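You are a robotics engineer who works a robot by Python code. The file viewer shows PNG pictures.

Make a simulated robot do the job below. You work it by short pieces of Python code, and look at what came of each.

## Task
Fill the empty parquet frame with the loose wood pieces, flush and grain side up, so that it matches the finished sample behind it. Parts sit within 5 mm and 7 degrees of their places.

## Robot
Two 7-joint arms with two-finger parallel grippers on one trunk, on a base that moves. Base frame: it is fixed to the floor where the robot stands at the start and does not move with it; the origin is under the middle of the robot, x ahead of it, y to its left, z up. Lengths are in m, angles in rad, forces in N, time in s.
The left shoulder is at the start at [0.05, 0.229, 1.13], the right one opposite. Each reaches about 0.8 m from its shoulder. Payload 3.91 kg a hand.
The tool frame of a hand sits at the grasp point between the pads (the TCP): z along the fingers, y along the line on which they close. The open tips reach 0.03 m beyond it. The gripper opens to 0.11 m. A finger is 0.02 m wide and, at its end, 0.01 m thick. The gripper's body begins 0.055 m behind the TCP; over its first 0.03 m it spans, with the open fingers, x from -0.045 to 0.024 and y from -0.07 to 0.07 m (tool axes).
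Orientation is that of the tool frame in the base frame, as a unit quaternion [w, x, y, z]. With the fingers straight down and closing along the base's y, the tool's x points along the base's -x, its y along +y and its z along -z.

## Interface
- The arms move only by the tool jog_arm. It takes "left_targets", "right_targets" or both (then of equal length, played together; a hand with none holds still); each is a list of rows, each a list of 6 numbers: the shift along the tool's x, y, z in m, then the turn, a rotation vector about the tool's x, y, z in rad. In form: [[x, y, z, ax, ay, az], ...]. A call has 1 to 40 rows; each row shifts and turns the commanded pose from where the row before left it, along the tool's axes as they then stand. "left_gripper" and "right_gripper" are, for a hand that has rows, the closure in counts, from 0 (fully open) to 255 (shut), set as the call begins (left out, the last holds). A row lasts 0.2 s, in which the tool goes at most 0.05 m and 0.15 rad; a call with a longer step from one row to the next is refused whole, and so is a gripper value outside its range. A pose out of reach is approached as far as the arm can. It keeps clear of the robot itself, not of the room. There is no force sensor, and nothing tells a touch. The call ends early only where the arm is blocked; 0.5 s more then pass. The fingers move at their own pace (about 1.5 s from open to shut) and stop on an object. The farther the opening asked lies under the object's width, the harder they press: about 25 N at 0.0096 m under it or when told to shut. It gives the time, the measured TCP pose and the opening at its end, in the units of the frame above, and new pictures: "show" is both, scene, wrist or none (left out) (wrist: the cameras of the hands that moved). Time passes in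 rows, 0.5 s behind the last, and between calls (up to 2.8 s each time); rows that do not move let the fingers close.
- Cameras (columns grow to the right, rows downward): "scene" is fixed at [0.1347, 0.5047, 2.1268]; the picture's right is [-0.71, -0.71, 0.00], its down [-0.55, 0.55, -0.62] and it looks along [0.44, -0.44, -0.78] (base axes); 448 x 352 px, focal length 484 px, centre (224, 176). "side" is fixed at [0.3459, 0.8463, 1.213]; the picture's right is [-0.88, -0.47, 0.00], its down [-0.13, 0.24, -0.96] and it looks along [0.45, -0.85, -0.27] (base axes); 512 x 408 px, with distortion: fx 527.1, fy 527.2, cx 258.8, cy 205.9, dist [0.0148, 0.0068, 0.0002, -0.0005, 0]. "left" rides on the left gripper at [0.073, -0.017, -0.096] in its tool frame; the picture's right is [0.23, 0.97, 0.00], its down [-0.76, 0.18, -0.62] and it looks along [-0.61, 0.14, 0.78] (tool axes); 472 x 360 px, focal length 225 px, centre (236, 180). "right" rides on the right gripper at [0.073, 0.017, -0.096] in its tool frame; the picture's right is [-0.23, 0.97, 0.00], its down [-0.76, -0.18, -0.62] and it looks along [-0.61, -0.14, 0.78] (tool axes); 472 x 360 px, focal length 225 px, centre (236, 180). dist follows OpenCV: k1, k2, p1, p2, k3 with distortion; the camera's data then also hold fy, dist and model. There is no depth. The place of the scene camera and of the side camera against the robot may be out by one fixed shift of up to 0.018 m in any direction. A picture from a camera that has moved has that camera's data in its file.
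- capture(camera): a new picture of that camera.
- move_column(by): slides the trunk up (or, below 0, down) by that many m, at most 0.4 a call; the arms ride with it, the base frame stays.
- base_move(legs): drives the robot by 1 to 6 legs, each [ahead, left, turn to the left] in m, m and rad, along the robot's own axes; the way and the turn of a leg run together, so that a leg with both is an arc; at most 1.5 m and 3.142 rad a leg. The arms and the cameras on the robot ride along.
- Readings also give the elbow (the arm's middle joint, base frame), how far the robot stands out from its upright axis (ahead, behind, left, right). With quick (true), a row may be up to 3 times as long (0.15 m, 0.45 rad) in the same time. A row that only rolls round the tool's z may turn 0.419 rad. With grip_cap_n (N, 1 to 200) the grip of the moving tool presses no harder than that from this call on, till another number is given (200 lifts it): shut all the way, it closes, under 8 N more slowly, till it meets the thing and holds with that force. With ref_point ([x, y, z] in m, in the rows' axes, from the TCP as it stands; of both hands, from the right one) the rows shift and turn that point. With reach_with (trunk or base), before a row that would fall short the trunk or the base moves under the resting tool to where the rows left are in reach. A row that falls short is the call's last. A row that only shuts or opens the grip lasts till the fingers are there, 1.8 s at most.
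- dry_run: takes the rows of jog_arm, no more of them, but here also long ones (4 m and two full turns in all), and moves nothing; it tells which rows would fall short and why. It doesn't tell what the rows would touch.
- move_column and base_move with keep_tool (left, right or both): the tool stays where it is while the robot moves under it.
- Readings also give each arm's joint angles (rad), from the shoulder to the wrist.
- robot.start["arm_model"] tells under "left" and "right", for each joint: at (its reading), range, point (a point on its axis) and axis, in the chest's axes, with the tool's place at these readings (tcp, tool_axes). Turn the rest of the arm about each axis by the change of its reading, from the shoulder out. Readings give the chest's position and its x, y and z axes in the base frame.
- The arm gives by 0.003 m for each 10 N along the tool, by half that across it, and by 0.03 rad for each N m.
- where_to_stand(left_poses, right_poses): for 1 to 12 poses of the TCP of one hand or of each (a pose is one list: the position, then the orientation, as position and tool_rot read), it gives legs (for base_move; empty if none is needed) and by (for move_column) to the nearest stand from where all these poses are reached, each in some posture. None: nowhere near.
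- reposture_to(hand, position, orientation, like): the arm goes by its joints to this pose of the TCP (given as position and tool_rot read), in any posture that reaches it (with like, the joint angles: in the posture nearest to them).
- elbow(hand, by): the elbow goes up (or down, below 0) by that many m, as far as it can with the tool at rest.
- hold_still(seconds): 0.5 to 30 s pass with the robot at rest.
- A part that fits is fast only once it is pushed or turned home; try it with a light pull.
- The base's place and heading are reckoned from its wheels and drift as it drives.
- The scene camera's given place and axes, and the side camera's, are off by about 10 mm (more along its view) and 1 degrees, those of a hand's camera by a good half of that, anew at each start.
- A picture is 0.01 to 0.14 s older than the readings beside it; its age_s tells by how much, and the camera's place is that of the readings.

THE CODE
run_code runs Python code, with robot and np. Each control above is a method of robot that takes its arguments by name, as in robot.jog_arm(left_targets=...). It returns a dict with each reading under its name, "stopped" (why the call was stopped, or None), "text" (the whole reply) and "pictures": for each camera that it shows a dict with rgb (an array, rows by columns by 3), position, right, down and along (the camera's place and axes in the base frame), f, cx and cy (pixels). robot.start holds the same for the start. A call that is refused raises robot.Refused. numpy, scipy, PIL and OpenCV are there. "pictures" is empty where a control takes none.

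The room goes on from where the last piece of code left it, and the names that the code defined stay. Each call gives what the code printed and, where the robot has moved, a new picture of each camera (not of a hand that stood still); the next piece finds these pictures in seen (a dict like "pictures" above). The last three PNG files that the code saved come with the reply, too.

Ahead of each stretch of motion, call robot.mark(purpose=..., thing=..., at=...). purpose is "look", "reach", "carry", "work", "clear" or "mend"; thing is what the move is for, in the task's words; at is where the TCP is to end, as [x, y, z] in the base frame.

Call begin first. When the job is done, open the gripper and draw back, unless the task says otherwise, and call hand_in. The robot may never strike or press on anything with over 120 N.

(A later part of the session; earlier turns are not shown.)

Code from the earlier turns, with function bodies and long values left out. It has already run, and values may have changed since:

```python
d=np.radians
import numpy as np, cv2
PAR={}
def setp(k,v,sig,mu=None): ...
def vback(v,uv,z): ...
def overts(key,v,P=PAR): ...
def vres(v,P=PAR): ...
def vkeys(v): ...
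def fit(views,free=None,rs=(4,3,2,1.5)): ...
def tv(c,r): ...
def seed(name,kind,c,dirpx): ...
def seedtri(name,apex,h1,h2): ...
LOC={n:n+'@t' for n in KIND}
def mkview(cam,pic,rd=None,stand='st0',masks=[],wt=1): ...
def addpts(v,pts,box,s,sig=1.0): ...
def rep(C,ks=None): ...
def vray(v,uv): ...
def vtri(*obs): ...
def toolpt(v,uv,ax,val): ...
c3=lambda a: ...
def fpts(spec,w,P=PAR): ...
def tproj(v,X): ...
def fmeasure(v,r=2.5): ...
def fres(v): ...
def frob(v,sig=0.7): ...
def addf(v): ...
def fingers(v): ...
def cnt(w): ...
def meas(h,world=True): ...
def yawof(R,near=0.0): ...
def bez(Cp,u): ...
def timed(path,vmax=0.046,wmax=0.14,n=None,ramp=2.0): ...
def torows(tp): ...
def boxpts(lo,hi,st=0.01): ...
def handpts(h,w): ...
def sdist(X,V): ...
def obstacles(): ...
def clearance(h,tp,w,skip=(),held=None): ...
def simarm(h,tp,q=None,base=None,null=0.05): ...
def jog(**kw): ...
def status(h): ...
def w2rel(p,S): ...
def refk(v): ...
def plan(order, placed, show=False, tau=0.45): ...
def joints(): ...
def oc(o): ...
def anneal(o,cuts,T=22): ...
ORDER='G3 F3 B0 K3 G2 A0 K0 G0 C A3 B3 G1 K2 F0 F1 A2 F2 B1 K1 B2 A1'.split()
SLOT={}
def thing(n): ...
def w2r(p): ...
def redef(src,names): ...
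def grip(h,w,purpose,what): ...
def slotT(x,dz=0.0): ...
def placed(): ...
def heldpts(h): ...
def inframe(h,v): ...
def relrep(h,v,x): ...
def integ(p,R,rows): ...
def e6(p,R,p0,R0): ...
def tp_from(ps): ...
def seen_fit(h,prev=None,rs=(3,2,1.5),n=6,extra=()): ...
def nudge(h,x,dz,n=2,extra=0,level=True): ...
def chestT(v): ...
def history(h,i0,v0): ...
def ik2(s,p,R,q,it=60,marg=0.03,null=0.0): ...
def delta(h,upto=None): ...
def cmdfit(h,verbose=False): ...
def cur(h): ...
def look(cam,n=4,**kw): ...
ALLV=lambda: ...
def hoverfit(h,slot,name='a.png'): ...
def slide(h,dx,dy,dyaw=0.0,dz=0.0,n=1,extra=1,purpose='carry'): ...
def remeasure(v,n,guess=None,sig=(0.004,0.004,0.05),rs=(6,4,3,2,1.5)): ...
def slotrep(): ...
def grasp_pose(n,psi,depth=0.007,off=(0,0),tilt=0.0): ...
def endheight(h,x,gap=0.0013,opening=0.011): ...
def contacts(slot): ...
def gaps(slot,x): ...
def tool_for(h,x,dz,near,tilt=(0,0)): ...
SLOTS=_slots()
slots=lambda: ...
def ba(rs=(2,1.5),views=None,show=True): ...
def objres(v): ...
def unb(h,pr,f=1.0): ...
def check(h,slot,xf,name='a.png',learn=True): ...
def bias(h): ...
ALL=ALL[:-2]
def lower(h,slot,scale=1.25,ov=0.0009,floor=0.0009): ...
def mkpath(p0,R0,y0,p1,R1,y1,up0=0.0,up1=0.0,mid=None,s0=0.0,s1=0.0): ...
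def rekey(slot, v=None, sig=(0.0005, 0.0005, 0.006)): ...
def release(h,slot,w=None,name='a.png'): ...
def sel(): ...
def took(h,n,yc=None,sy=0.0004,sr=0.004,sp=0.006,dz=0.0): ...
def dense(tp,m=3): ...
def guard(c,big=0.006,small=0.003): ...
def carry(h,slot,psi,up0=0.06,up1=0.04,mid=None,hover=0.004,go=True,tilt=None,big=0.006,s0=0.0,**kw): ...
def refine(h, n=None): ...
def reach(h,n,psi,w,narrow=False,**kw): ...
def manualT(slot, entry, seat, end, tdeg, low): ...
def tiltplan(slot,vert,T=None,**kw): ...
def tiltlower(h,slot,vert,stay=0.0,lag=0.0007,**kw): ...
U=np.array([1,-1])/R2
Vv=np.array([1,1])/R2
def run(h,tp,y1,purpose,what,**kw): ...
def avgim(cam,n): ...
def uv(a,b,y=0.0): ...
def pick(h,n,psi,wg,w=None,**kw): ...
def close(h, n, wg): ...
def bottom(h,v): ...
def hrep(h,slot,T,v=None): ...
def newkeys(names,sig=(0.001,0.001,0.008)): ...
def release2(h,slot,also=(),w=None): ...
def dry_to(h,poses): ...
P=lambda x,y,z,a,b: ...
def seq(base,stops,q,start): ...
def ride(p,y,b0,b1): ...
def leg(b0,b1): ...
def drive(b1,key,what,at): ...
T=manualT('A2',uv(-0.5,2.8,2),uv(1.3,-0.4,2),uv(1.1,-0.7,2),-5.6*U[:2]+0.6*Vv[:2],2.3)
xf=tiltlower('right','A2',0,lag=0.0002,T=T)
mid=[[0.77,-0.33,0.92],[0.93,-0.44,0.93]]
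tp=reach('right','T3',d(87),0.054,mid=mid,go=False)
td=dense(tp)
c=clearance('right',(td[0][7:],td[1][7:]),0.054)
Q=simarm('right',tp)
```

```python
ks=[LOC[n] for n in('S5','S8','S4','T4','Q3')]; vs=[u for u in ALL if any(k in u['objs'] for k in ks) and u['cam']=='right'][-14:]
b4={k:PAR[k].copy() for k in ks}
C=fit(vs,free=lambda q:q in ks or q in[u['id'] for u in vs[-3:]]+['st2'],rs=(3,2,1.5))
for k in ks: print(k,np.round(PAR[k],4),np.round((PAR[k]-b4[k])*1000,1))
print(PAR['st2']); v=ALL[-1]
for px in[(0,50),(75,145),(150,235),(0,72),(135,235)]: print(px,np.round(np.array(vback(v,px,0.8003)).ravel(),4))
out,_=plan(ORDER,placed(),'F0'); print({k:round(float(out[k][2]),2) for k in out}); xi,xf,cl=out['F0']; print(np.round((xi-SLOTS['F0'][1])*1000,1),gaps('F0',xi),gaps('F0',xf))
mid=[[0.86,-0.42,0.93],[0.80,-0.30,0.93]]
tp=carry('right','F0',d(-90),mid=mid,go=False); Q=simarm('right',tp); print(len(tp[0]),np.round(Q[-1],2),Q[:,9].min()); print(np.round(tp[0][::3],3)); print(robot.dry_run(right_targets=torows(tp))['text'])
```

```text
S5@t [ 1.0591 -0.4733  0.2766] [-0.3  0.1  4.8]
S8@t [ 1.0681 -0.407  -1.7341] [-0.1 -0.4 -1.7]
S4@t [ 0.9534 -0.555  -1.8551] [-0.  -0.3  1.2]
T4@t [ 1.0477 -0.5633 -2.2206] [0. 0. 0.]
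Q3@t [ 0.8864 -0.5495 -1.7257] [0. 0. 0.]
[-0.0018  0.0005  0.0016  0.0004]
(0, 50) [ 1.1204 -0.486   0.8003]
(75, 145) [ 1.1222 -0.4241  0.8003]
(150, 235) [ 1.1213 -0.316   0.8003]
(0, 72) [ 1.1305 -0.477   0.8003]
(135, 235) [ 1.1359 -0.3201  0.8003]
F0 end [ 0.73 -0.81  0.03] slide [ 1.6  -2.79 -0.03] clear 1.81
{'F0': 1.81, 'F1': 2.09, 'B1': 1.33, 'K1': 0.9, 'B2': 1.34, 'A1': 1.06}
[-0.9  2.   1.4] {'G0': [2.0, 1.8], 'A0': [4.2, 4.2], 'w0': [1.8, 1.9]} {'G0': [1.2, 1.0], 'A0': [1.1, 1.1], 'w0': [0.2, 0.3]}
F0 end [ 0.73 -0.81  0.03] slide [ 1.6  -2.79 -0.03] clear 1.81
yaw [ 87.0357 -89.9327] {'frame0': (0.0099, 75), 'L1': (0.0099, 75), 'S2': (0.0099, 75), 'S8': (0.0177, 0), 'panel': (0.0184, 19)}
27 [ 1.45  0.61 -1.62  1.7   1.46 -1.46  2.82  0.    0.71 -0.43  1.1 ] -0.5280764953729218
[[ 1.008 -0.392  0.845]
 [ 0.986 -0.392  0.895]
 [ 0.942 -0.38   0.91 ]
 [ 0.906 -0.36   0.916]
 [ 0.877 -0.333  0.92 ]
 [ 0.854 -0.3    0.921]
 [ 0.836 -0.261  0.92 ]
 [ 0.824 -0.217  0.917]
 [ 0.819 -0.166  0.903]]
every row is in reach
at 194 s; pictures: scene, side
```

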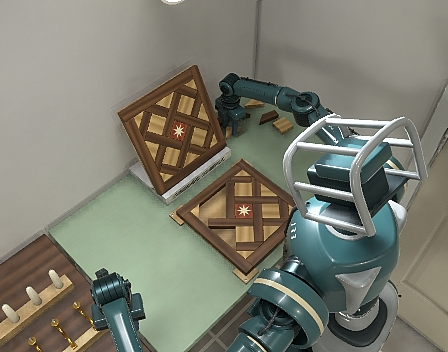

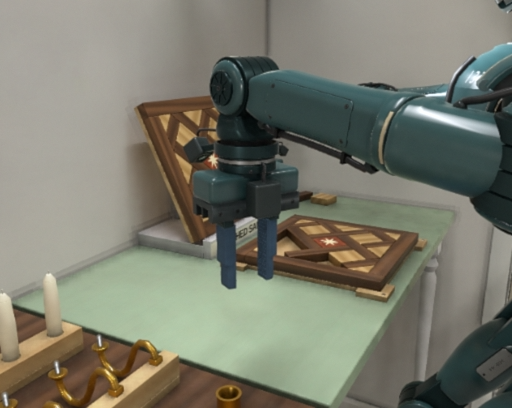

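```python
mid=[[0.86,-0.465,0.93],[0.80,-0.31,0.93]]
r=carry('right','F0',d(-90),mid=mid,big=0.018)
if r is not None and not r['stopped']:
    v=hoverfit('right','F0'); refine('right'); out,_=plan(ORDER,placed(),'F0'); xi,xf,cl=out['F0']; relrep('right',v,xf+(xi-xf)*1.25); print(gaps('F0',inframe('right',v)[0])); objres(v)
```

```text
F0 end [ 0.73 -0.81  0.03] slide [ 1.6  -2.79 -0.03] clear 1.81
yaw [ 87.0357 -89.9327] {'frame0': (0.0099, 75), 'L1': (0.0099, 75), 'S2': (0.0099, 75), 'S8': (0.0177, 0)}
26 rows; err [-0.5  0.5 -1.2] [ 0.9 -2.5  0.4] w 0.0376 q [1.759, 0.55, -2.028, 1.707, 1.688, -1.197, 2.829] el [0.7147, -0.4179, 1.1714] cz 1.1311
in hand [-0.0001 -0.0004  0.0257  0.0003 -0.0022  0.0016] res held 0.22 rest 0.31
[[ 0.  -0.4 -0.6  0.  -2.7  0.2]]
G3 [ 1.1 -0.8 -3.8]; F3 [ 0.5 -0.4 -1.8]; B0 [ 0.4 -0.5 -0. ]; K3 [ 1.6 -0.5  3.2]; G2 [ 1.8 -1.4 -0.4]; A0 [ 0.6 -0.5  4.8]; K0 [ 0.  -1.3  2.1]; G0 [ 0.6 -0.6 -0.7]; C [ 1.3 -1.5  5.5]; A3 [ 1.8  0.3 -9. ]; B3 [ 0.1 -1.7 -5.7]; G1 [ 1.1 -1.6  4.8]; K2 [ 1.1 -1.4  6.3]; F2 [ 1.  -1.5  0.8]; A2 [-0.4 -0.7 -6.8]
F0 end [ 0.74 -0.84  0.02] slide [ 1.6  -2.88 -0.06] clear 1.79
piece off target mm/mrad [-0.06 -0.53 -1.08] above floor 21.78 tilt [-3.   0.5]
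{'G0': [1.8, 1.7], 'A0': [4.7, 4.7], 'w0': [2.3, 2.4]}
edge misfit px: G0 73 0.07; C 5 0.15; G1 97 0.42; K2 49 0.28
at 199 s; pictures: scene, right, side, a.png
```

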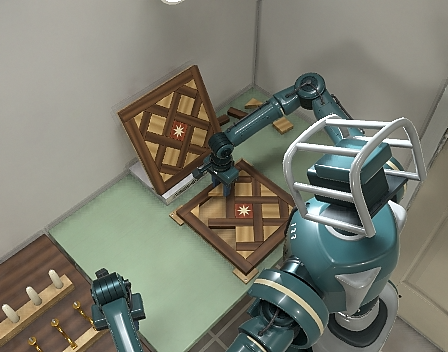

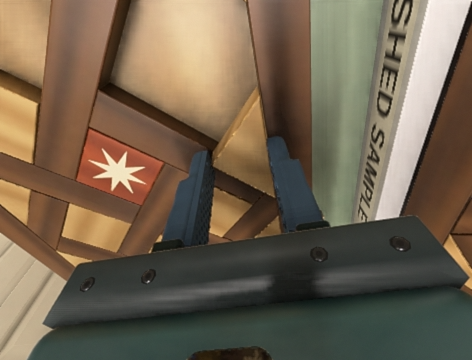

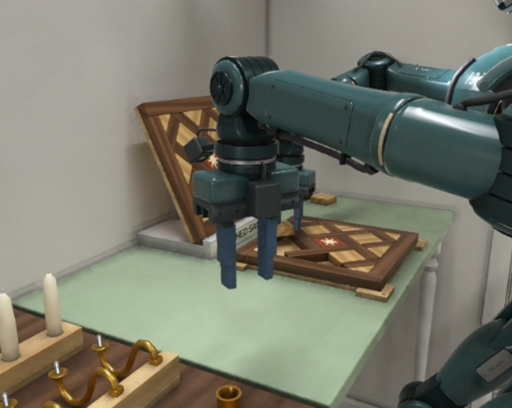

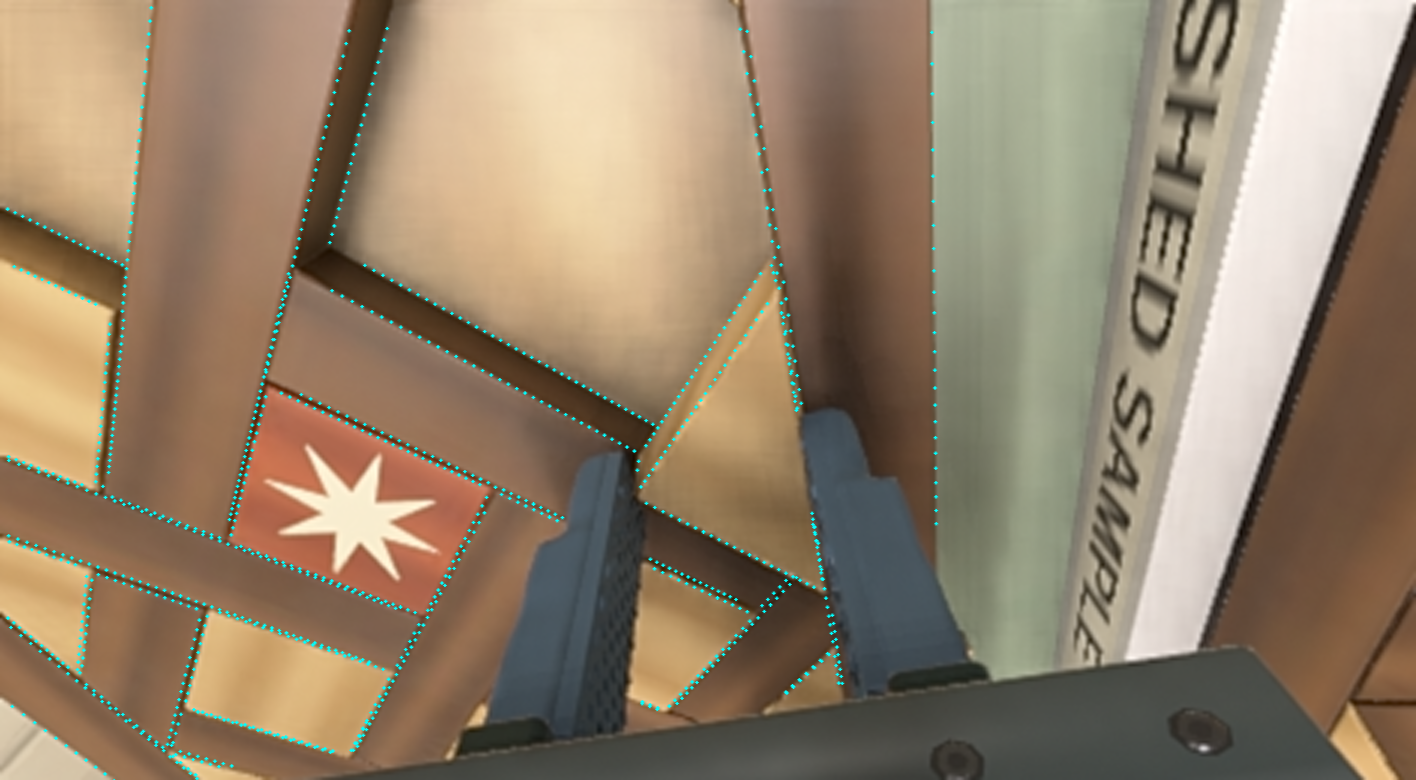

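```python
xf=lower('right','F0',scale=1.35,ov=0.0004); e=check('right','F0',xf,name=None)
if np.abs(e[:2]).max()<0.0012 and abs(inframe('right',ALL[-1])[1]-0.007)<0.002: v=release2('right','F0')
```

```text
F0 end [ 0.74 -0.84  0.02] slide [ 1.6  -2.88 -0.06] clear 1.79
end height 0.0072 gaps entry {'G0': [2.3, 2.2], 'A0': [5.3, 5.3], 'w0': [2.3, 2.5]} end {'G0': [1.0, 0.9], 'A0': [1.1, 1.1], 'w0': [0.2, 0.3]}
6 rows; err [-1.   0.2  1.6] [-1.3 -1.1  3.7] w 0.0376 q [1.731, 0.546, -2.053, 1.691, 1.669, -1.161, 2.82] el [0.7155, -0.4182, 1.1671] cz 1.1339
res held 0.26 rest 0.29
piece off target mm/mrad [-0.6   0.26  3.32] above floor 7.37 tilt [-1.5 -0.6]
[[-0.7  0.5 -0.2  0.5 -1.4  3. ]]
{'G0': [0.9, 0.7], 'A0': [1.6, 1.6], 'w0': [0.7, 1.0]}
t 201.4 w 0.0478 [0.823, -0.1614, 0.8623]
F0 moved on release [-0.17 -0.17 -3.09]
edge misfit px: G0 72 0.10; C 5 0.27; G1 95 0.47; K2 32 0.44; F0 52 0.16
G3 [ 1.1 -0.8 -3.8]; F3 [ 0.5 -0.4 -1.8]; B0 [ 0.4 -0.5 -0. ]; K3 [ 1.6 -0.5  3.2]; G2 [ 1.8 -1.4 -0.4]; A0 [ 0.6 -0.5  4.8]; K0 [ 0.  -1.3  2.1]; G0 [ 0.5 -1.  -0.4]; C [ 1.3 -1.5  5.5]; A3 [ 1.8  0.3 -9. ]; B3 [ 0.1 -1.7 -5.7]; G1 [ 1.1 -1.6  4.8]; K2 [ 1.1 -1.4  6.3]; F2 [ 1.  -1.5  0.8]; A2 [-0.4 -0.7 -6.8]; F0 [-0.  -0.8  0.6]
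at 201 s; pictures: scene, right, side, a.png
```

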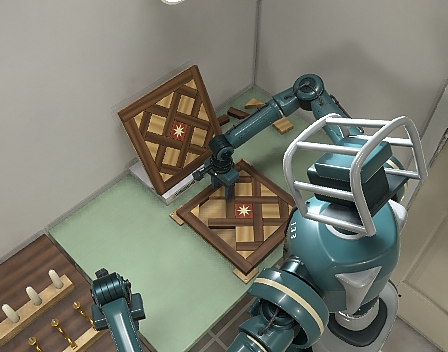

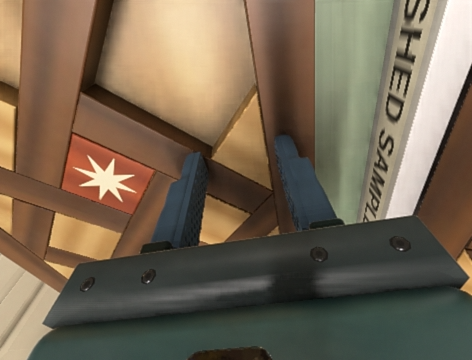

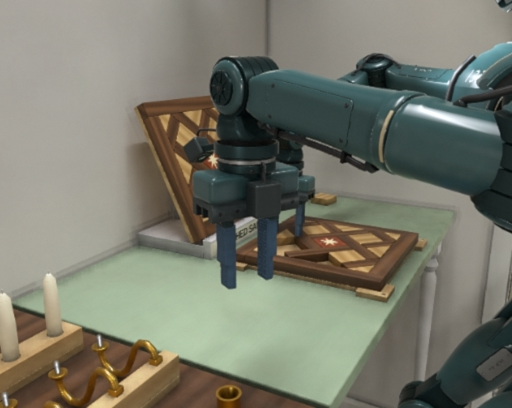

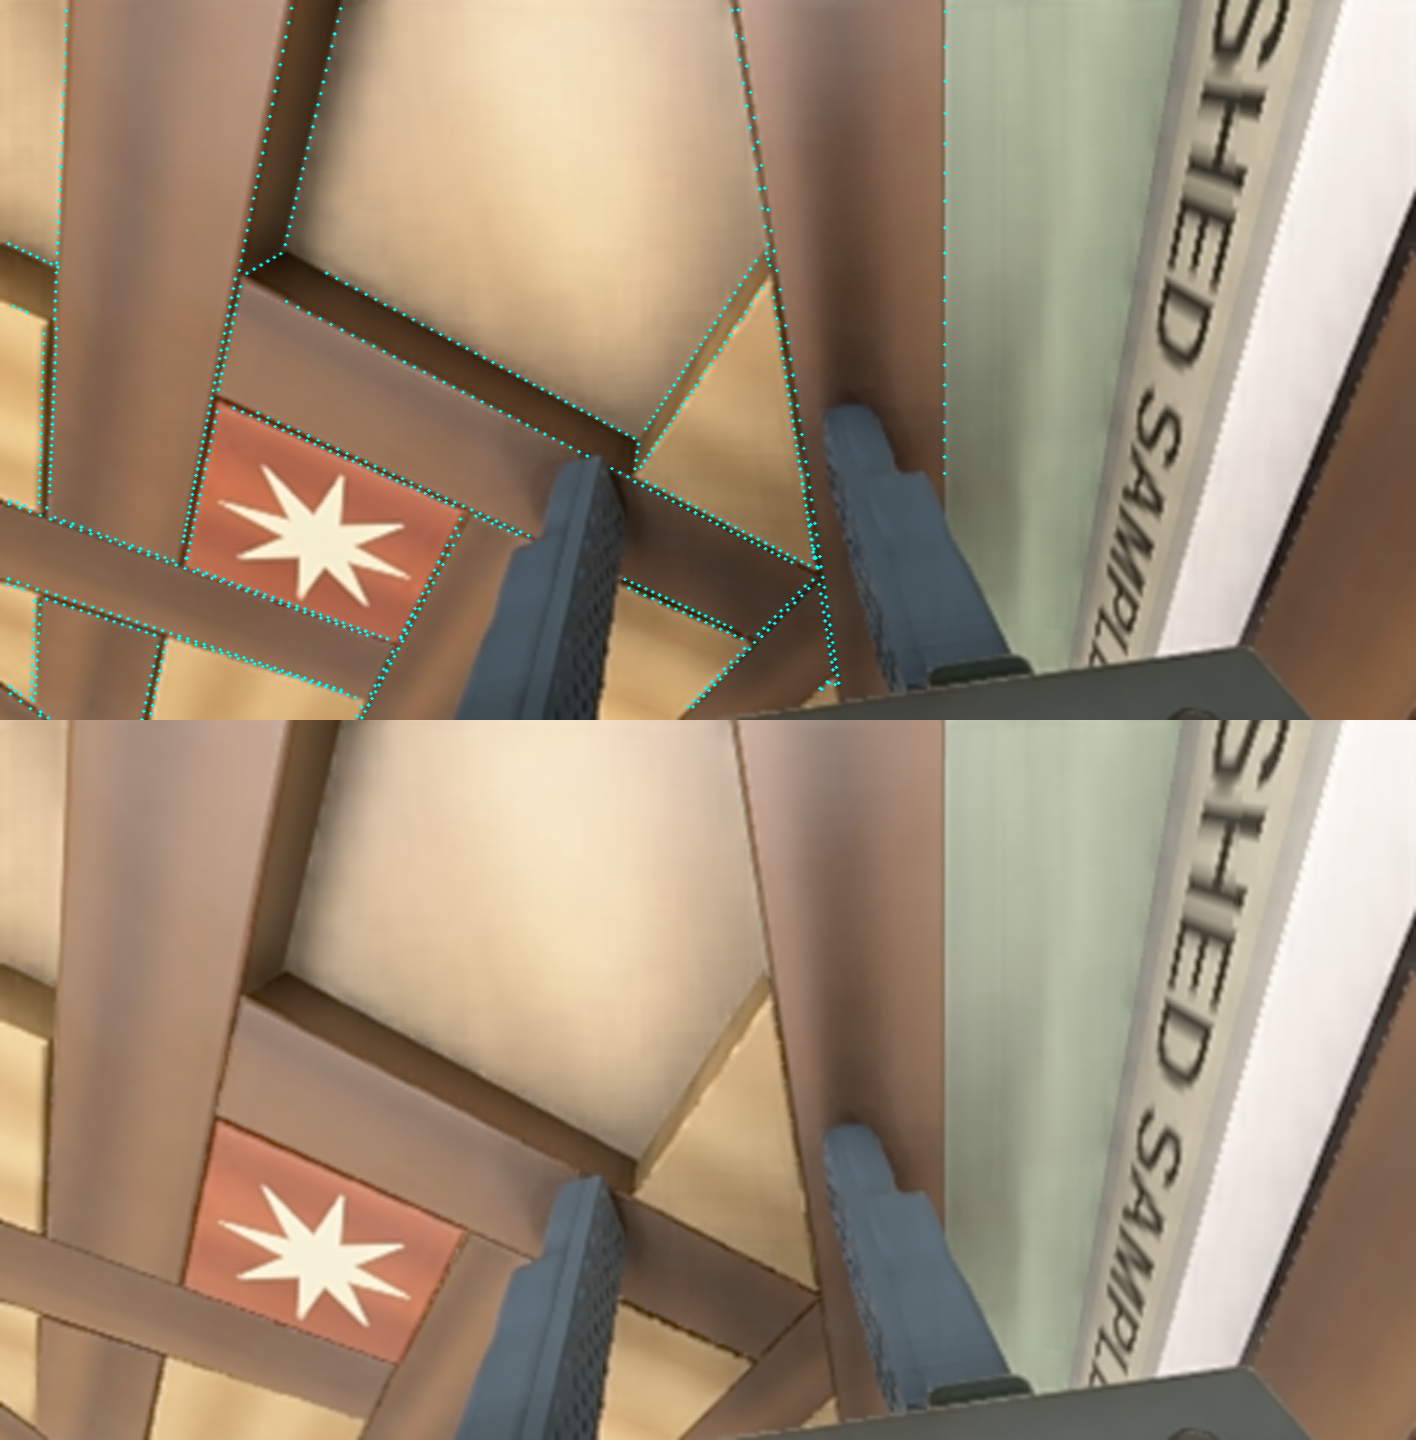

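```python
ORDER=[s for s in ORDER if s in SLOT]+['B2','K1','F1','B1','A1']
out,_=plan(ORDER,placed()); print({k:round(float(out[k][2]),2) for k in out})
for mid in([[0.80,-0.38,0.93]],):
    tp=reach('right','S4',d(-106.3),None,off=(-0.004,0),mid=mid,go=False); Q=simarm('right',tp); print(len(tp[0]),'elbow y',Q[:,9].min(),np.round(Q[-1],2),np.abs(Q[:,6]).max()); print(np.round(tp[0][::2],3)); print(robot.dry_run(right_targets=torows(tp))['text'])
print(gaps('B2',SLOTS['B2'][1]),np.round((out['B2'][1]-SLOTS['B2'][1])*1000,1)); print([(c['o'],np.round(c['n'],2).tolist(),np.round(c['r']).tolist()) for c in contacts('B2')])
```

```text
{'B2': 1.42, 'K1': 2.15, 'F1': 1.61, 'B1': 0.61, 'A1': 1.11}
yaw [ -89.9327 -106.2891] {'Q3': (0.0049, 29), 'S4': (0.0092, 29)}
14 elbow y -0.5602113861731673 [ 1.36  0.9  -1.56  0.68  1.61 -1.38  1.79  0.    0.66 -0.51  1.09] 2.8263586301544903
[[ 0.822 -0.16   0.861]
 [ 0.822 -0.172  0.894]
 [ 0.832 -0.257  0.909]
 [ 0.854 -0.344  0.909]
 [ 0.885 -0.428  0.903]
 [ 0.925 -0.507  0.89 ]
 [ 0.954 -0.551  0.853]]
every row is in reach
{'G1': [2.9, 3.0], 'K2': [1.0, 1.3], 'A2': [1.8, 1.6], 'w1': [1.0, 1.0], 'w5': [1.7, 1.7]} [-0.3 -0.8  3.1]
[('G1', [0.71, -0.71], [30.0, -10.0]), ('G1', [0.71, -0.71], [10.0, -30.0]), ('K2', [-0.71, -0.71], [8.0, -30.0]), ('K2', [-0.71, -0.71], [-30.0, 8.0]), ('A2', [-0.71, -0.71], [-31.0, 9.0]), ('A2', [-0.71, -0.71], [-51.0, 29.0]), ('w1', [0.0, 1.0], [-9.0, 30.0]), ('w1', [0.0, 1.0], [-50.0, 30.0]), ('w5', [-0.71, 0.71], [-51.0, 29.0]), ('w5', [-0.71, 0.71], [-50.0, 30.0])]
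at 201 s; pictures: scene, side
```

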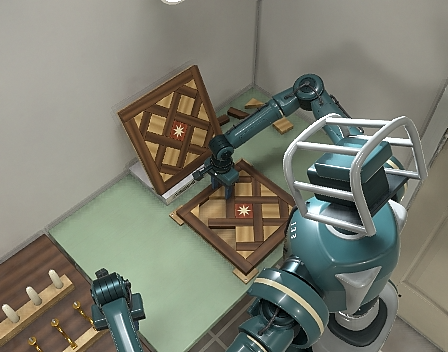

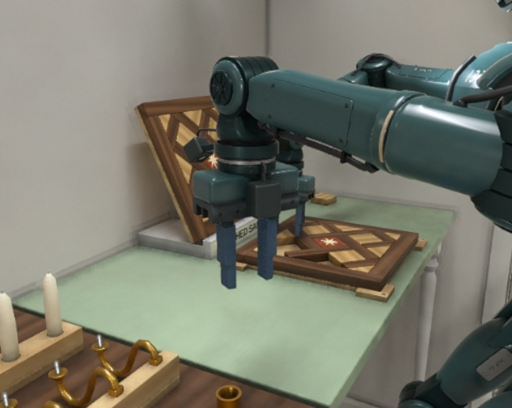

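```python
ORDER=[s for s in ORDER if s in SLOT]+['K1','B2','F1','B1','A1']
mid=[[0.82,-0.38,0.93]]
tp=reach('right','Q3',d(-9),0.072,mid=mid,go=False); Q=simarm('right',tp); print(len(tp[0]),'elbow y',Q[:,9].min(),np.round(Q[-1],2))
if Q[:,9].min()>-0.58: v=pick('right','Q3',d(-9),0.046,w=0.072,mid=mid)
print(gaps('K1',SLOTS['K1'][1])); print([(c['o'],np.round(c['n'],2).tolist(),np.round(c['r']).tolist()) for c in contacts('K1')]); print(gaps('B1',SLOTS['B1'][1]))
```

```text
yaw [-89.9327  -8.8751] {'Q3': (0.0083, 35)}
16 elbow y -0.5827005428497696 [ 1.34  1.2  -1.57  1.2   1.57 -1.34  0.31  0.    0.6  -0.58  1.1 ]
{'G0': [1.4, 1.4], 'G1': [-0.9, -0.6]}
[('G0', [-0.71, -0.71], [-1.0, -40.0]), ('G0', [-0.71, -0.71], [-40.0, -1.0]), ('G1', [-0.71, 0.71], [-40.0, 1.0]), ('G1', [-0.71, 0.71], [-1.0, 40.0])]
{'G0': [1.4, 1.4], 'F0': [1.5, 1.5], 'w0': [1.0, 1.0], 'w4': [1.7, 1.7]}
at 201 s; pictures: none, as the robot has not moved
```

```python
tp=reach('right','Q3',d(-9),0.072,mid=mid,tilt=d(-6),go=False); Q=simarm('right',tp,null=0.0); print(len(tp[0]),'elbow y',np.round(Q[:,9],3),np.round(Q[-1],2))
if Q[:,9].min()>-0.572: v=pick('right','Q3',d(-9),0.046,w=0.072,mid=mid,tilt=d(-6))
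```

```text
yaw [-89.9327  -8.8751] {'Q3': (0.0083, 35)}
16 elbow y [-0.416 -0.418 -0.431 -0.461 -0.489 -0.512 -0.531 -0.546 -0.558 -0.565 -0.569 -0.57  -0.568 -0.561 -0.555 -0.554] [ 1.63  1.08 -2.07  1.04  1.85 -1.31  0.22  0.    0.63 -0.55  1.13]
yaw [-89.9327  -8.8751] {'Q3': (0.0083, 35)}
15 rows; err [-0.6  2.6  0.4] [ 3.9  1.3 -0. ] w 0.0717 q [1.625, 1.082, -2.047, 1.04, 1.848, -1.321, 0.218] el [0.629, -0.5498, 1.1282] cz 1.1327
off grasp (tool axes) [ 0.9  2.3 -0.8] [-2.6  2.1  0.9] res 0.24
piece refit [ 0.1 -0.4 -9.7]
t 206.0 w 0.0545 [0.8901, -0.5469, 0.8445]
in hand [ 0.0006 -0.0002  0.0258  0.0014 -0.0047 -0.0018] from [-0.0003  0.      0.0263] +- [0.0001 0.0001 0.0002 0.0037 0.0041 0.0028]
res 0.13
at 206 s; pictures: scene, right, side, b.png
```

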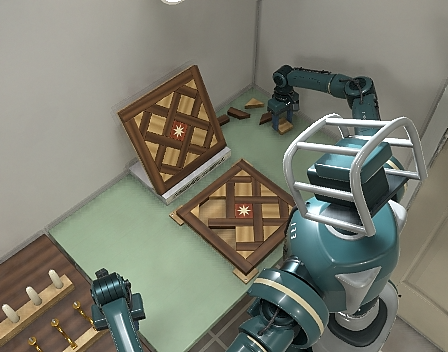

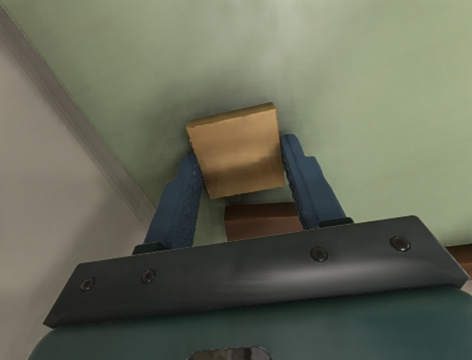

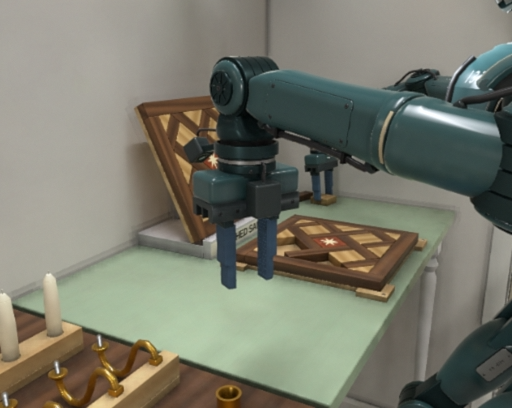

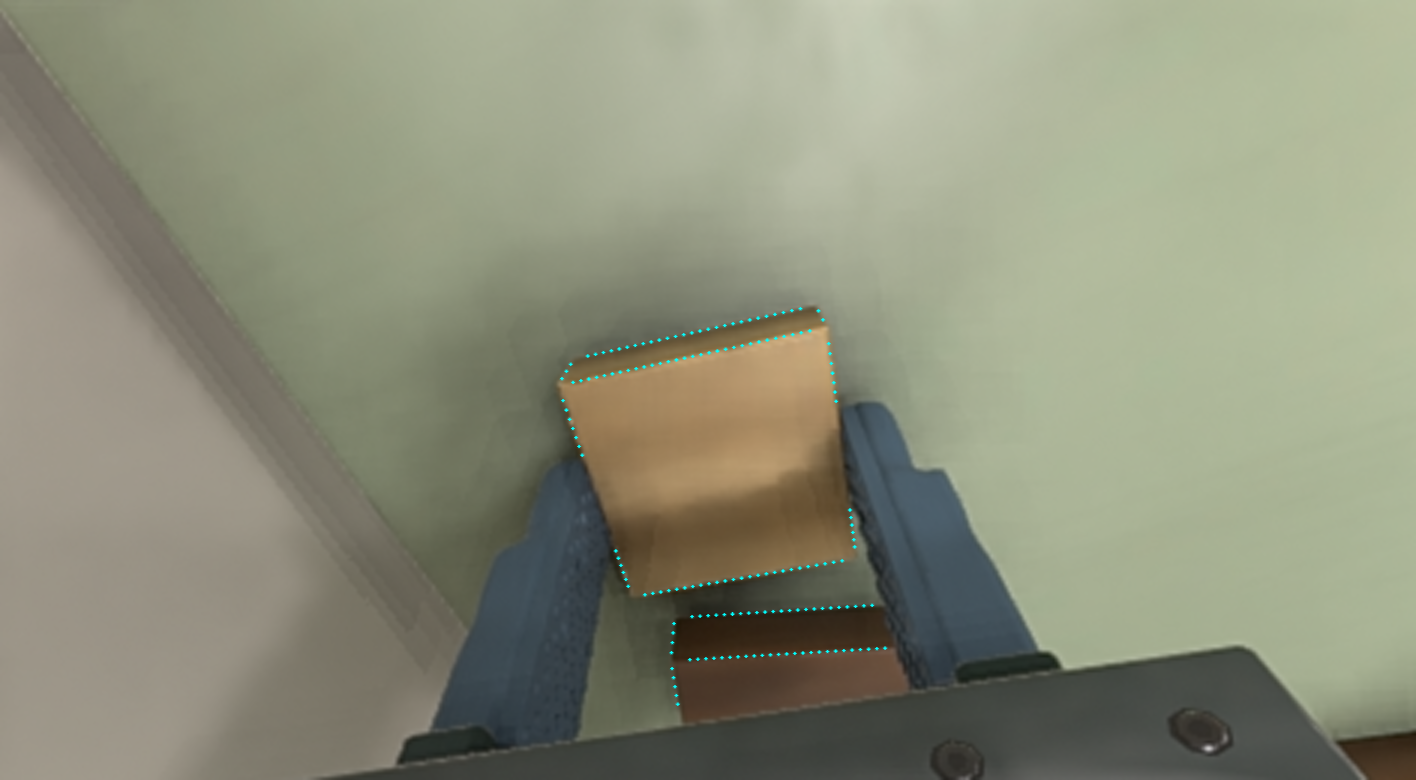

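```python
T=manualT('K1',uv(3.4,1.2,2),uv(-0.4,-0.8,2),uv(-0.3,-0.8,2),np.array([0.0,0.0]),4.0)
tp=carry('right','K1',d(-45),tilt=0,T=T,go=False,mid=[[0.85,-0.33,0.92]]); Q=simarm('right',tp,null=0.0); print(np.round(Q[:,9],3),np.round(Q[-1],2))
if Q[:,9].min()>-0.572:
    r=carry('right','K1',d(-45),tilt=0,T=T,mid=[[0.85,-0.33,0.92]],big=0.018)
    if r is not None and not r['stopped']:
        v=hoverfit('right','K1'); refine('right'); hrep('right','K1',T); objres(v); print(PAR[v['id']])
```

```text
corner heights [-4. -4. -4. -4.]
   x1 {'G0': [2.7, 2.5], 'G1': [2.6, 2.7]}
   x2 {'G0': [0.7, 0.5], 'G1': [-1.2, -1.1]}
   xf {'G0': [0.7, 0.5], 'G1': [-1.1, -1.0]}
yaw [ -8.8751 -45.0728] {'L1': (0.0099, 39), 'L4': (0.0099, 39), 'frame0': (0.0188, 39)}
[-0.553 -0.555 -0.559 -0.562 -0.561 -0.556 -0.547 -0.535 -0.517 -0.495 -0.469 -0.439 -0.406 -0.39  -0.389] [ 1.73  0.45 -1.99  1.7   1.77 -1.15  2.11  0.    0.72 -0.39  1.17]
yaw [ -8.8751 -45.0728] {'L1': (0.0099, 39), 'L4': (0.0099, 39), 'frame0': (0.0188, 39)}
14 rows; err [-1.  -0.   0.5] [ 1.7 -1.4  0.6] w 0.0545 q [1.735, 0.454, -1.997, 1.712, 1.773, -1.14, 2.117] el [0.7244, -0.3887, 1.1728] cz 1.1328
in hand [ 0.0006 -0.0003  0.0258  0.0019 -0.0055 -0.0022] res held 0.18 rest 0.35
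[[-1.1  0.5  0.6  0.9 -2.6 -0.5]]
G3 [ 1.1 -0.8 -3.9]; F3 [ 0.5 -0.3 -2.5]; B0 [ 0.4 -0.5 -0. ]; K3 [ 1.6 -0.6  3.2]; G2 [ 1.8 -1.5 -1.2]; A0 [ 0.6 -0.5  4.8]; K0 [ 0.  -1.3  2.1]; G0 [ 0.4 -1.  -0.2]; C [ 1.3 -1.4  6.4]; A3 [ 1.8  0.3 -9. ]; B3 [ 0.2 -1.7 -6. ]; G1 [ 1.1 -1.6  5.5]; K2 [ 1.  -1.6  9.1]; F2 [ 1.  -1.6  0.8]; A2 [-0.4 -0.7 -6.8]; F0 [ 0.1 -0.6  2.2]
bottom off entry [-1.25  0.6   0.32] U,V [-1.31 -0.46] corner heights [4.4 4.5 4.7 4.6] {'G0': [2.2, 2.1], 'G1': [1.4, 1.6]}
edge misfit px: G2 18 0.51; C 5 0.17; B3 16 0.71; G1 60 0.66; K2 80 0.24; F0 19 0.52
[-0.0002  0.0007 -0.0002  0.0007  0.0002  0.0003]
at 209 s; pictures: scene, right, side, a.png
```

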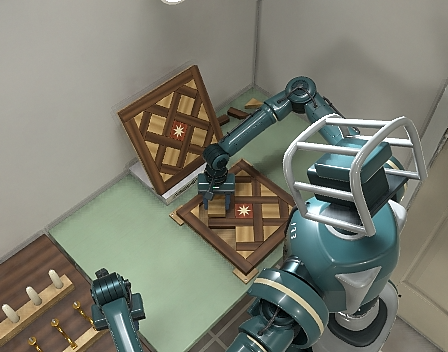

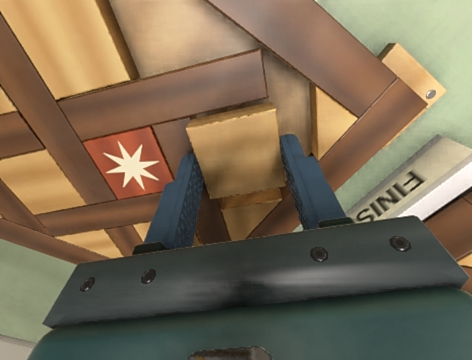

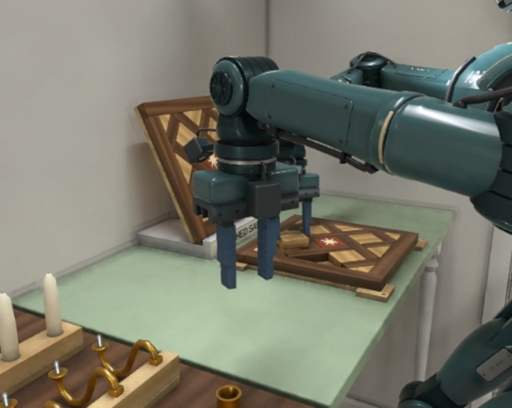

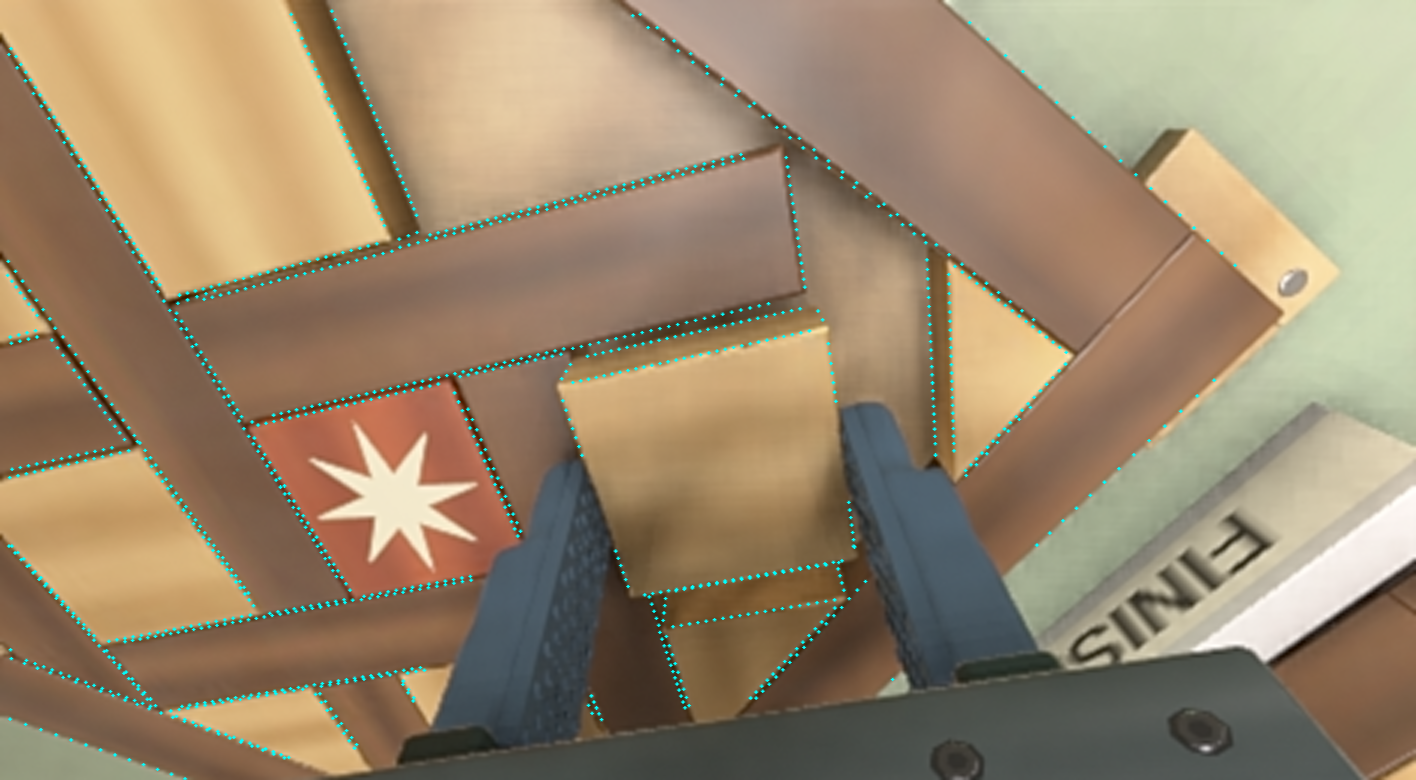

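```python
T=manualT('K1',uv(4.1,1.6,2),uv(-0.1,-0.7,2),uv(-0.1,-0.7,2),np.array([0.0,0.0]),4.0)
xf=tiltlower('right','K1',0,lag=0.0,T=T); e=check('right','K1',xf)
```

```text
corner heights [-4. -4. -4. -4.]
   x1 {'G0': [3.0, 2.9], 'G1': [3.4, 3.6]}
   x2 {'G0': [0.7, 0.6], 'G1': [-0.8, -0.6]}
   xf {'G0': [0.7, 0.6], 'G1': [-0.8, -0.6]}
end height 0.0085
10 rows; err [ 0.2  0.4 -0.8] [ 0.8 -1.7  1.1] w 0.0545 q [1.705, 0.447, -2.009, 1.707, 1.745, -1.117, 2.126] el [0.7237, -0.3871, 1.163] cz 1.1328
res held 0.23 rest 0.39
piece off target mm/mrad [ 0.78 -0.46  1.7 ] above floor 8.20 tilt [-4.1 -0.9]
[[ 0.6 -0.4  0.2  0.7 -3.7  1.7]]
{'G0': [1.0, 0.8], 'G1': [0.1, 0.2]}
at 211 s; pictures: scene, right, side, a.png
```

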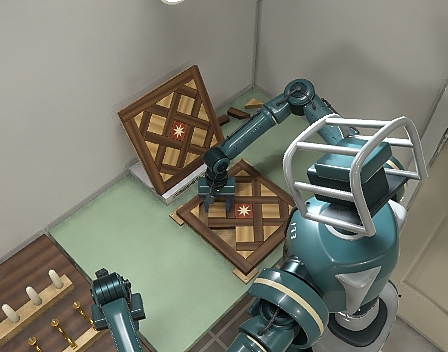

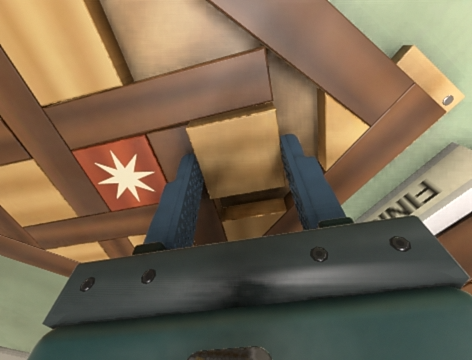

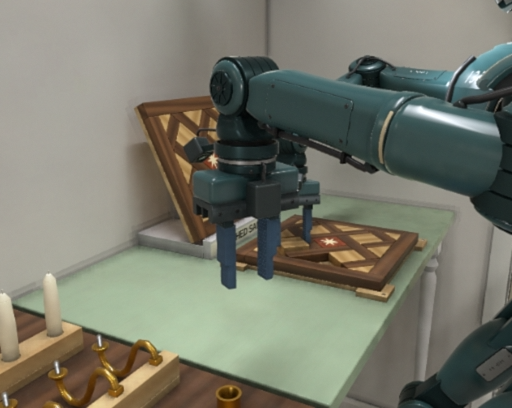

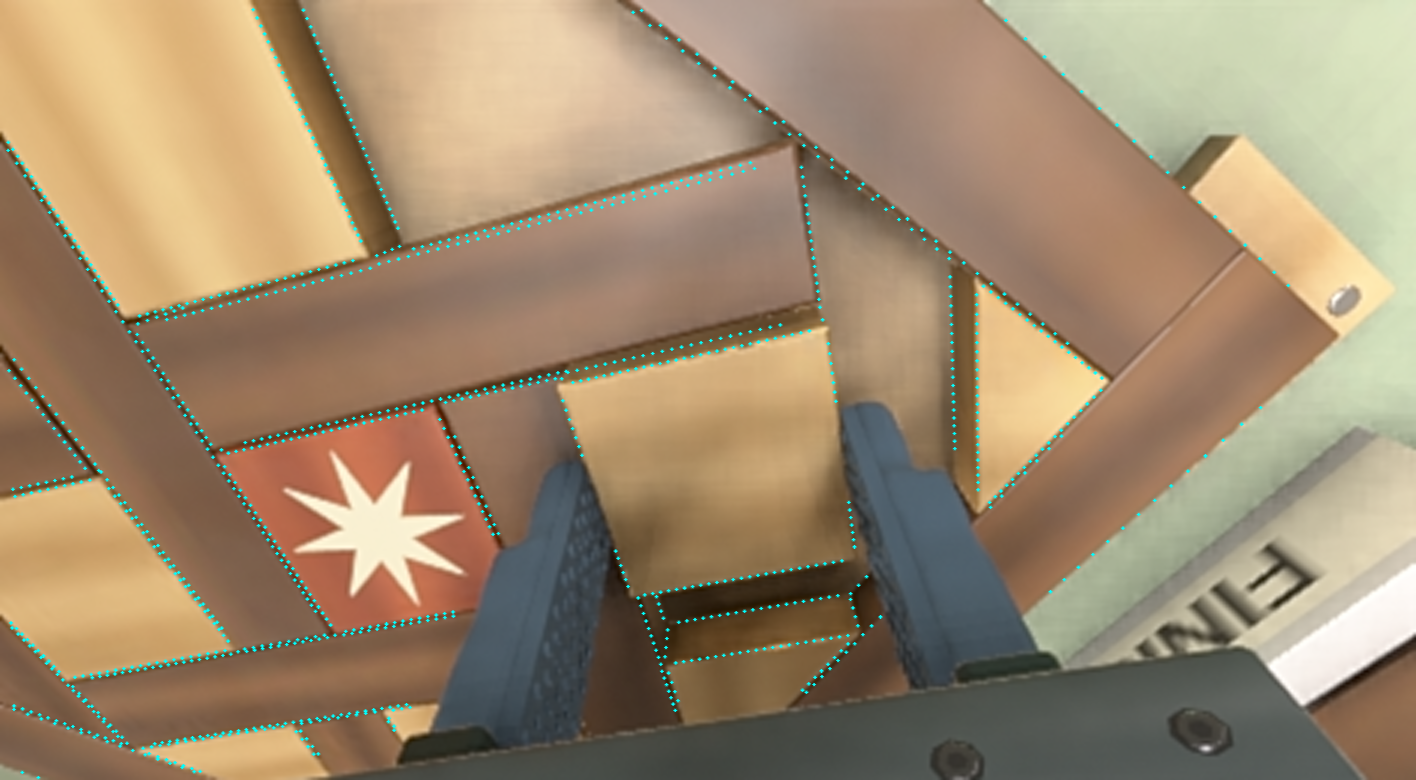

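```python
n=SLOT['G1']; k=n+'@f%dq'%len(PAR); setp(k,PAR[LOC[n]]+np.r_[-1.3e-3*U[:2],0.016],[0.001,0.001,0.012]); LOC[n]=k
v=release2('right','K1',also=('K2','C'))
out,_=plan(ORDER,placed()); print({k:round(float(out[k][2]),2) for k in out})
for s in('B2','F1','B1','A1'): print(s,gaps(s,SLOTS[s][1]),np.round((out[s][1]-SLOTS[s][1])*1000,1))
```

```text
t 211.9 w 0.0644 [0.784, -0.1018, 0.8609]
K1 moved on release [-0.28 -0.01 -0.02]
edge misfit px: G2 15 0.69; G0 17 0.19; C 17 0.17; B3 15 0.79; G1 67 0.14; K2 63 0.24; F0 35 0.27; K1 82 0.24
G3 [ 1.1 -0.8 -3.9]; F3 [ 0.5 -0.3 -2.5]; B0 [ 0.4 -0.5 -0. ]; K3 [ 1.6 -0.6  3.2]; G2 [ 1.8 -1.5 -1.2]; A0 [ 0.6 -0.5  4.8]; K0 [ 0.  -1.3  2.1]; G0 [ 0.3 -0.7 -0.9]; C [ 1.  -1.3  6.7]; A3 [ 1.8  0.3 -9. ]; B3 [ 0.2 -1.7 -6. ]; G1 [ 0.  -0.2 24.6]; K2 [ 0.9 -1.3  9.1]; F2 [ 1.  -1.6  0.8]; A2 [-0.4 -0.7 -6.8]; F0 [ 0.1 -0.6  2.2]; K1 [-0.1 -0.9  3.7]
{'B2': 0.89, 'F1': 0.7, 'B1': 0.71, 'A1': 0.75}
B2 {'G1': [0.8, 1.5], 'K2': [1.1, 1.6], 'A2': [1.8, 1.6], 'w1': [1.0, 1.0], 'w5': [1.7, 1.7]} [-0.7 -0.7  6.3]
F1 {'G1': [-0.6, 0.8], 'w1': [1.0, 1.0]} [-0.8  0.2  2.9]
B1 {'G0': [1.3, 1.3], 'F0': [1.4, 1.5], 'K1': [0.3, 0.5], 'w0': [1.0, 1.0], 'w4': [1.7, 1.7]} [ 0.6 -0.9 -2.9]
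A1 {'G1': [0.7, 1.4], 'K1': [1.6, 1.8], 'w0': [1.2, 1.2], 'w1': [1.0, 1.0], 'w4': [1.0, 1.0]} [ 0.1 -0.1 -1.7]
at 212 s; pictures: scene, right, side, a.png
```

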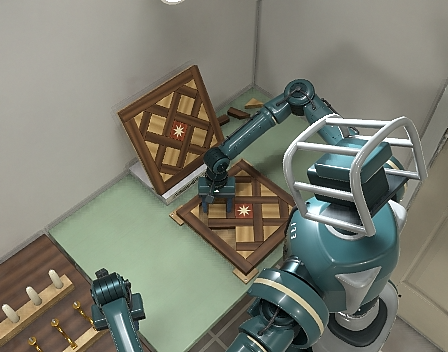

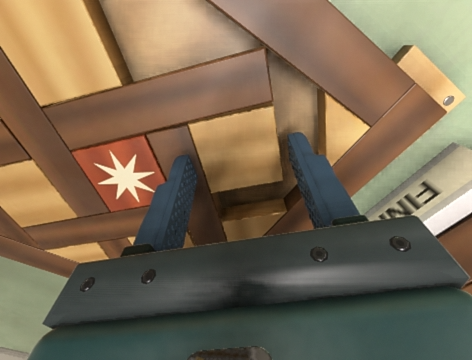

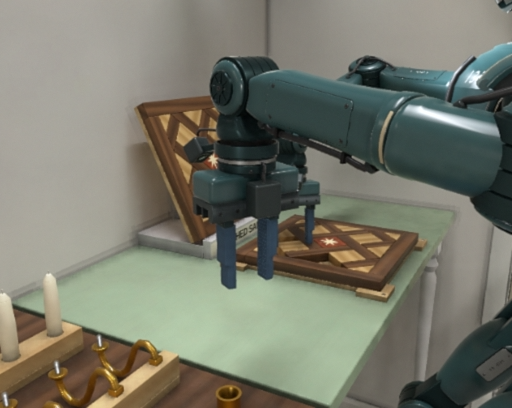

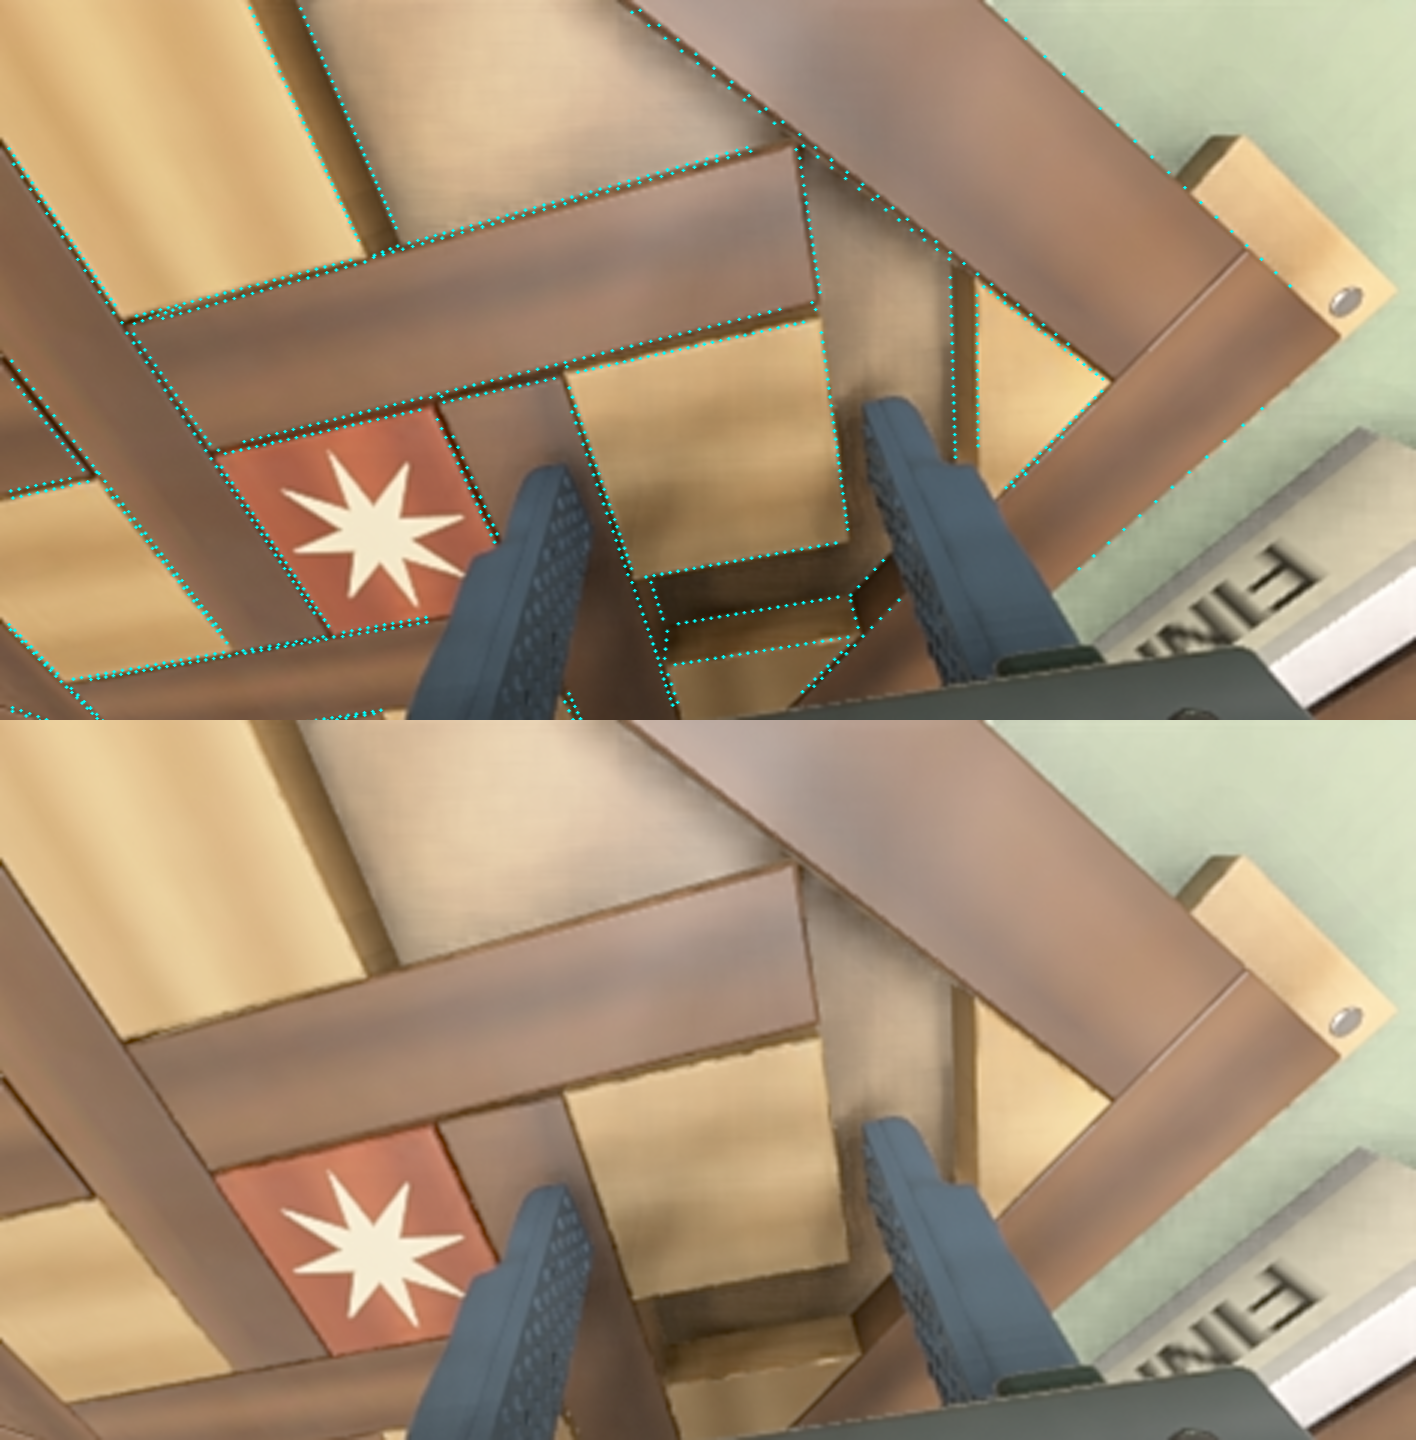

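```python
mid=[[0.86,-0.36,0.93]]
tp=reach('right','S4',d(-106.3),None,off=(-0.004,0),mid=mid,go=False); Q=simarm('right',tp,null=0.0); print(len(tp[0]),'elbow y',np.round(Q[:,9],3),np.round(Q[-1],2))
if Q[:,9].min()>-0.572: v=pick('right','S4',d(-106.3),0.020,off=(-0.004,0),mid=mid,big=0.018)
```

```text
yaw [ -45.0728 -106.2891] {'S4': (0.0147, 34), 'T4': (0.0192, 38)}
16 elbow y [-0.386 -0.388 -0.402 -0.433 -0.462 -0.487 -0.507 -0.523 -0.534 -0.541 -0.544 -0.542 -0.534 -0.519 -0.507 -0.505] [ 1.56  0.87 -2.08  0.68  1.99 -1.25  1.76  0.    0.67 -0.51  1.12]
yaw [ -45.0728 -106.2891] {'S4': (0.0147, 34), 'T4': (0.0192, 38)}
15 rows; err [-0.9  0.3 -1.1] [ 1.6  1.2 -0.7] w 0.0644 q [1.532, 0.876, -2.025, 0.67, 1.948, -1.262, 1.759] el [0.6722, -0.5066, 1.1171] cz 1.1342
off grasp (tool axes) [-0.5 -0.2  1.1] [3.1 1.  1.7] res 0.27
piece refit [-0.   0.5  1.7]
t 216.4 w 0.0282 [0.9548, -0.5532, 0.8433]
in hand [-0.0032 -0.0001  0.0248 -0.0013  0.0079 -0.0025] from [-0.0033  0.      0.0245] +- [0.0002 0.0001 0.0003 0.0038 0.0048 0.0026]
res 0.22
at 216 s; pictures: scene, right, side, b.png
```

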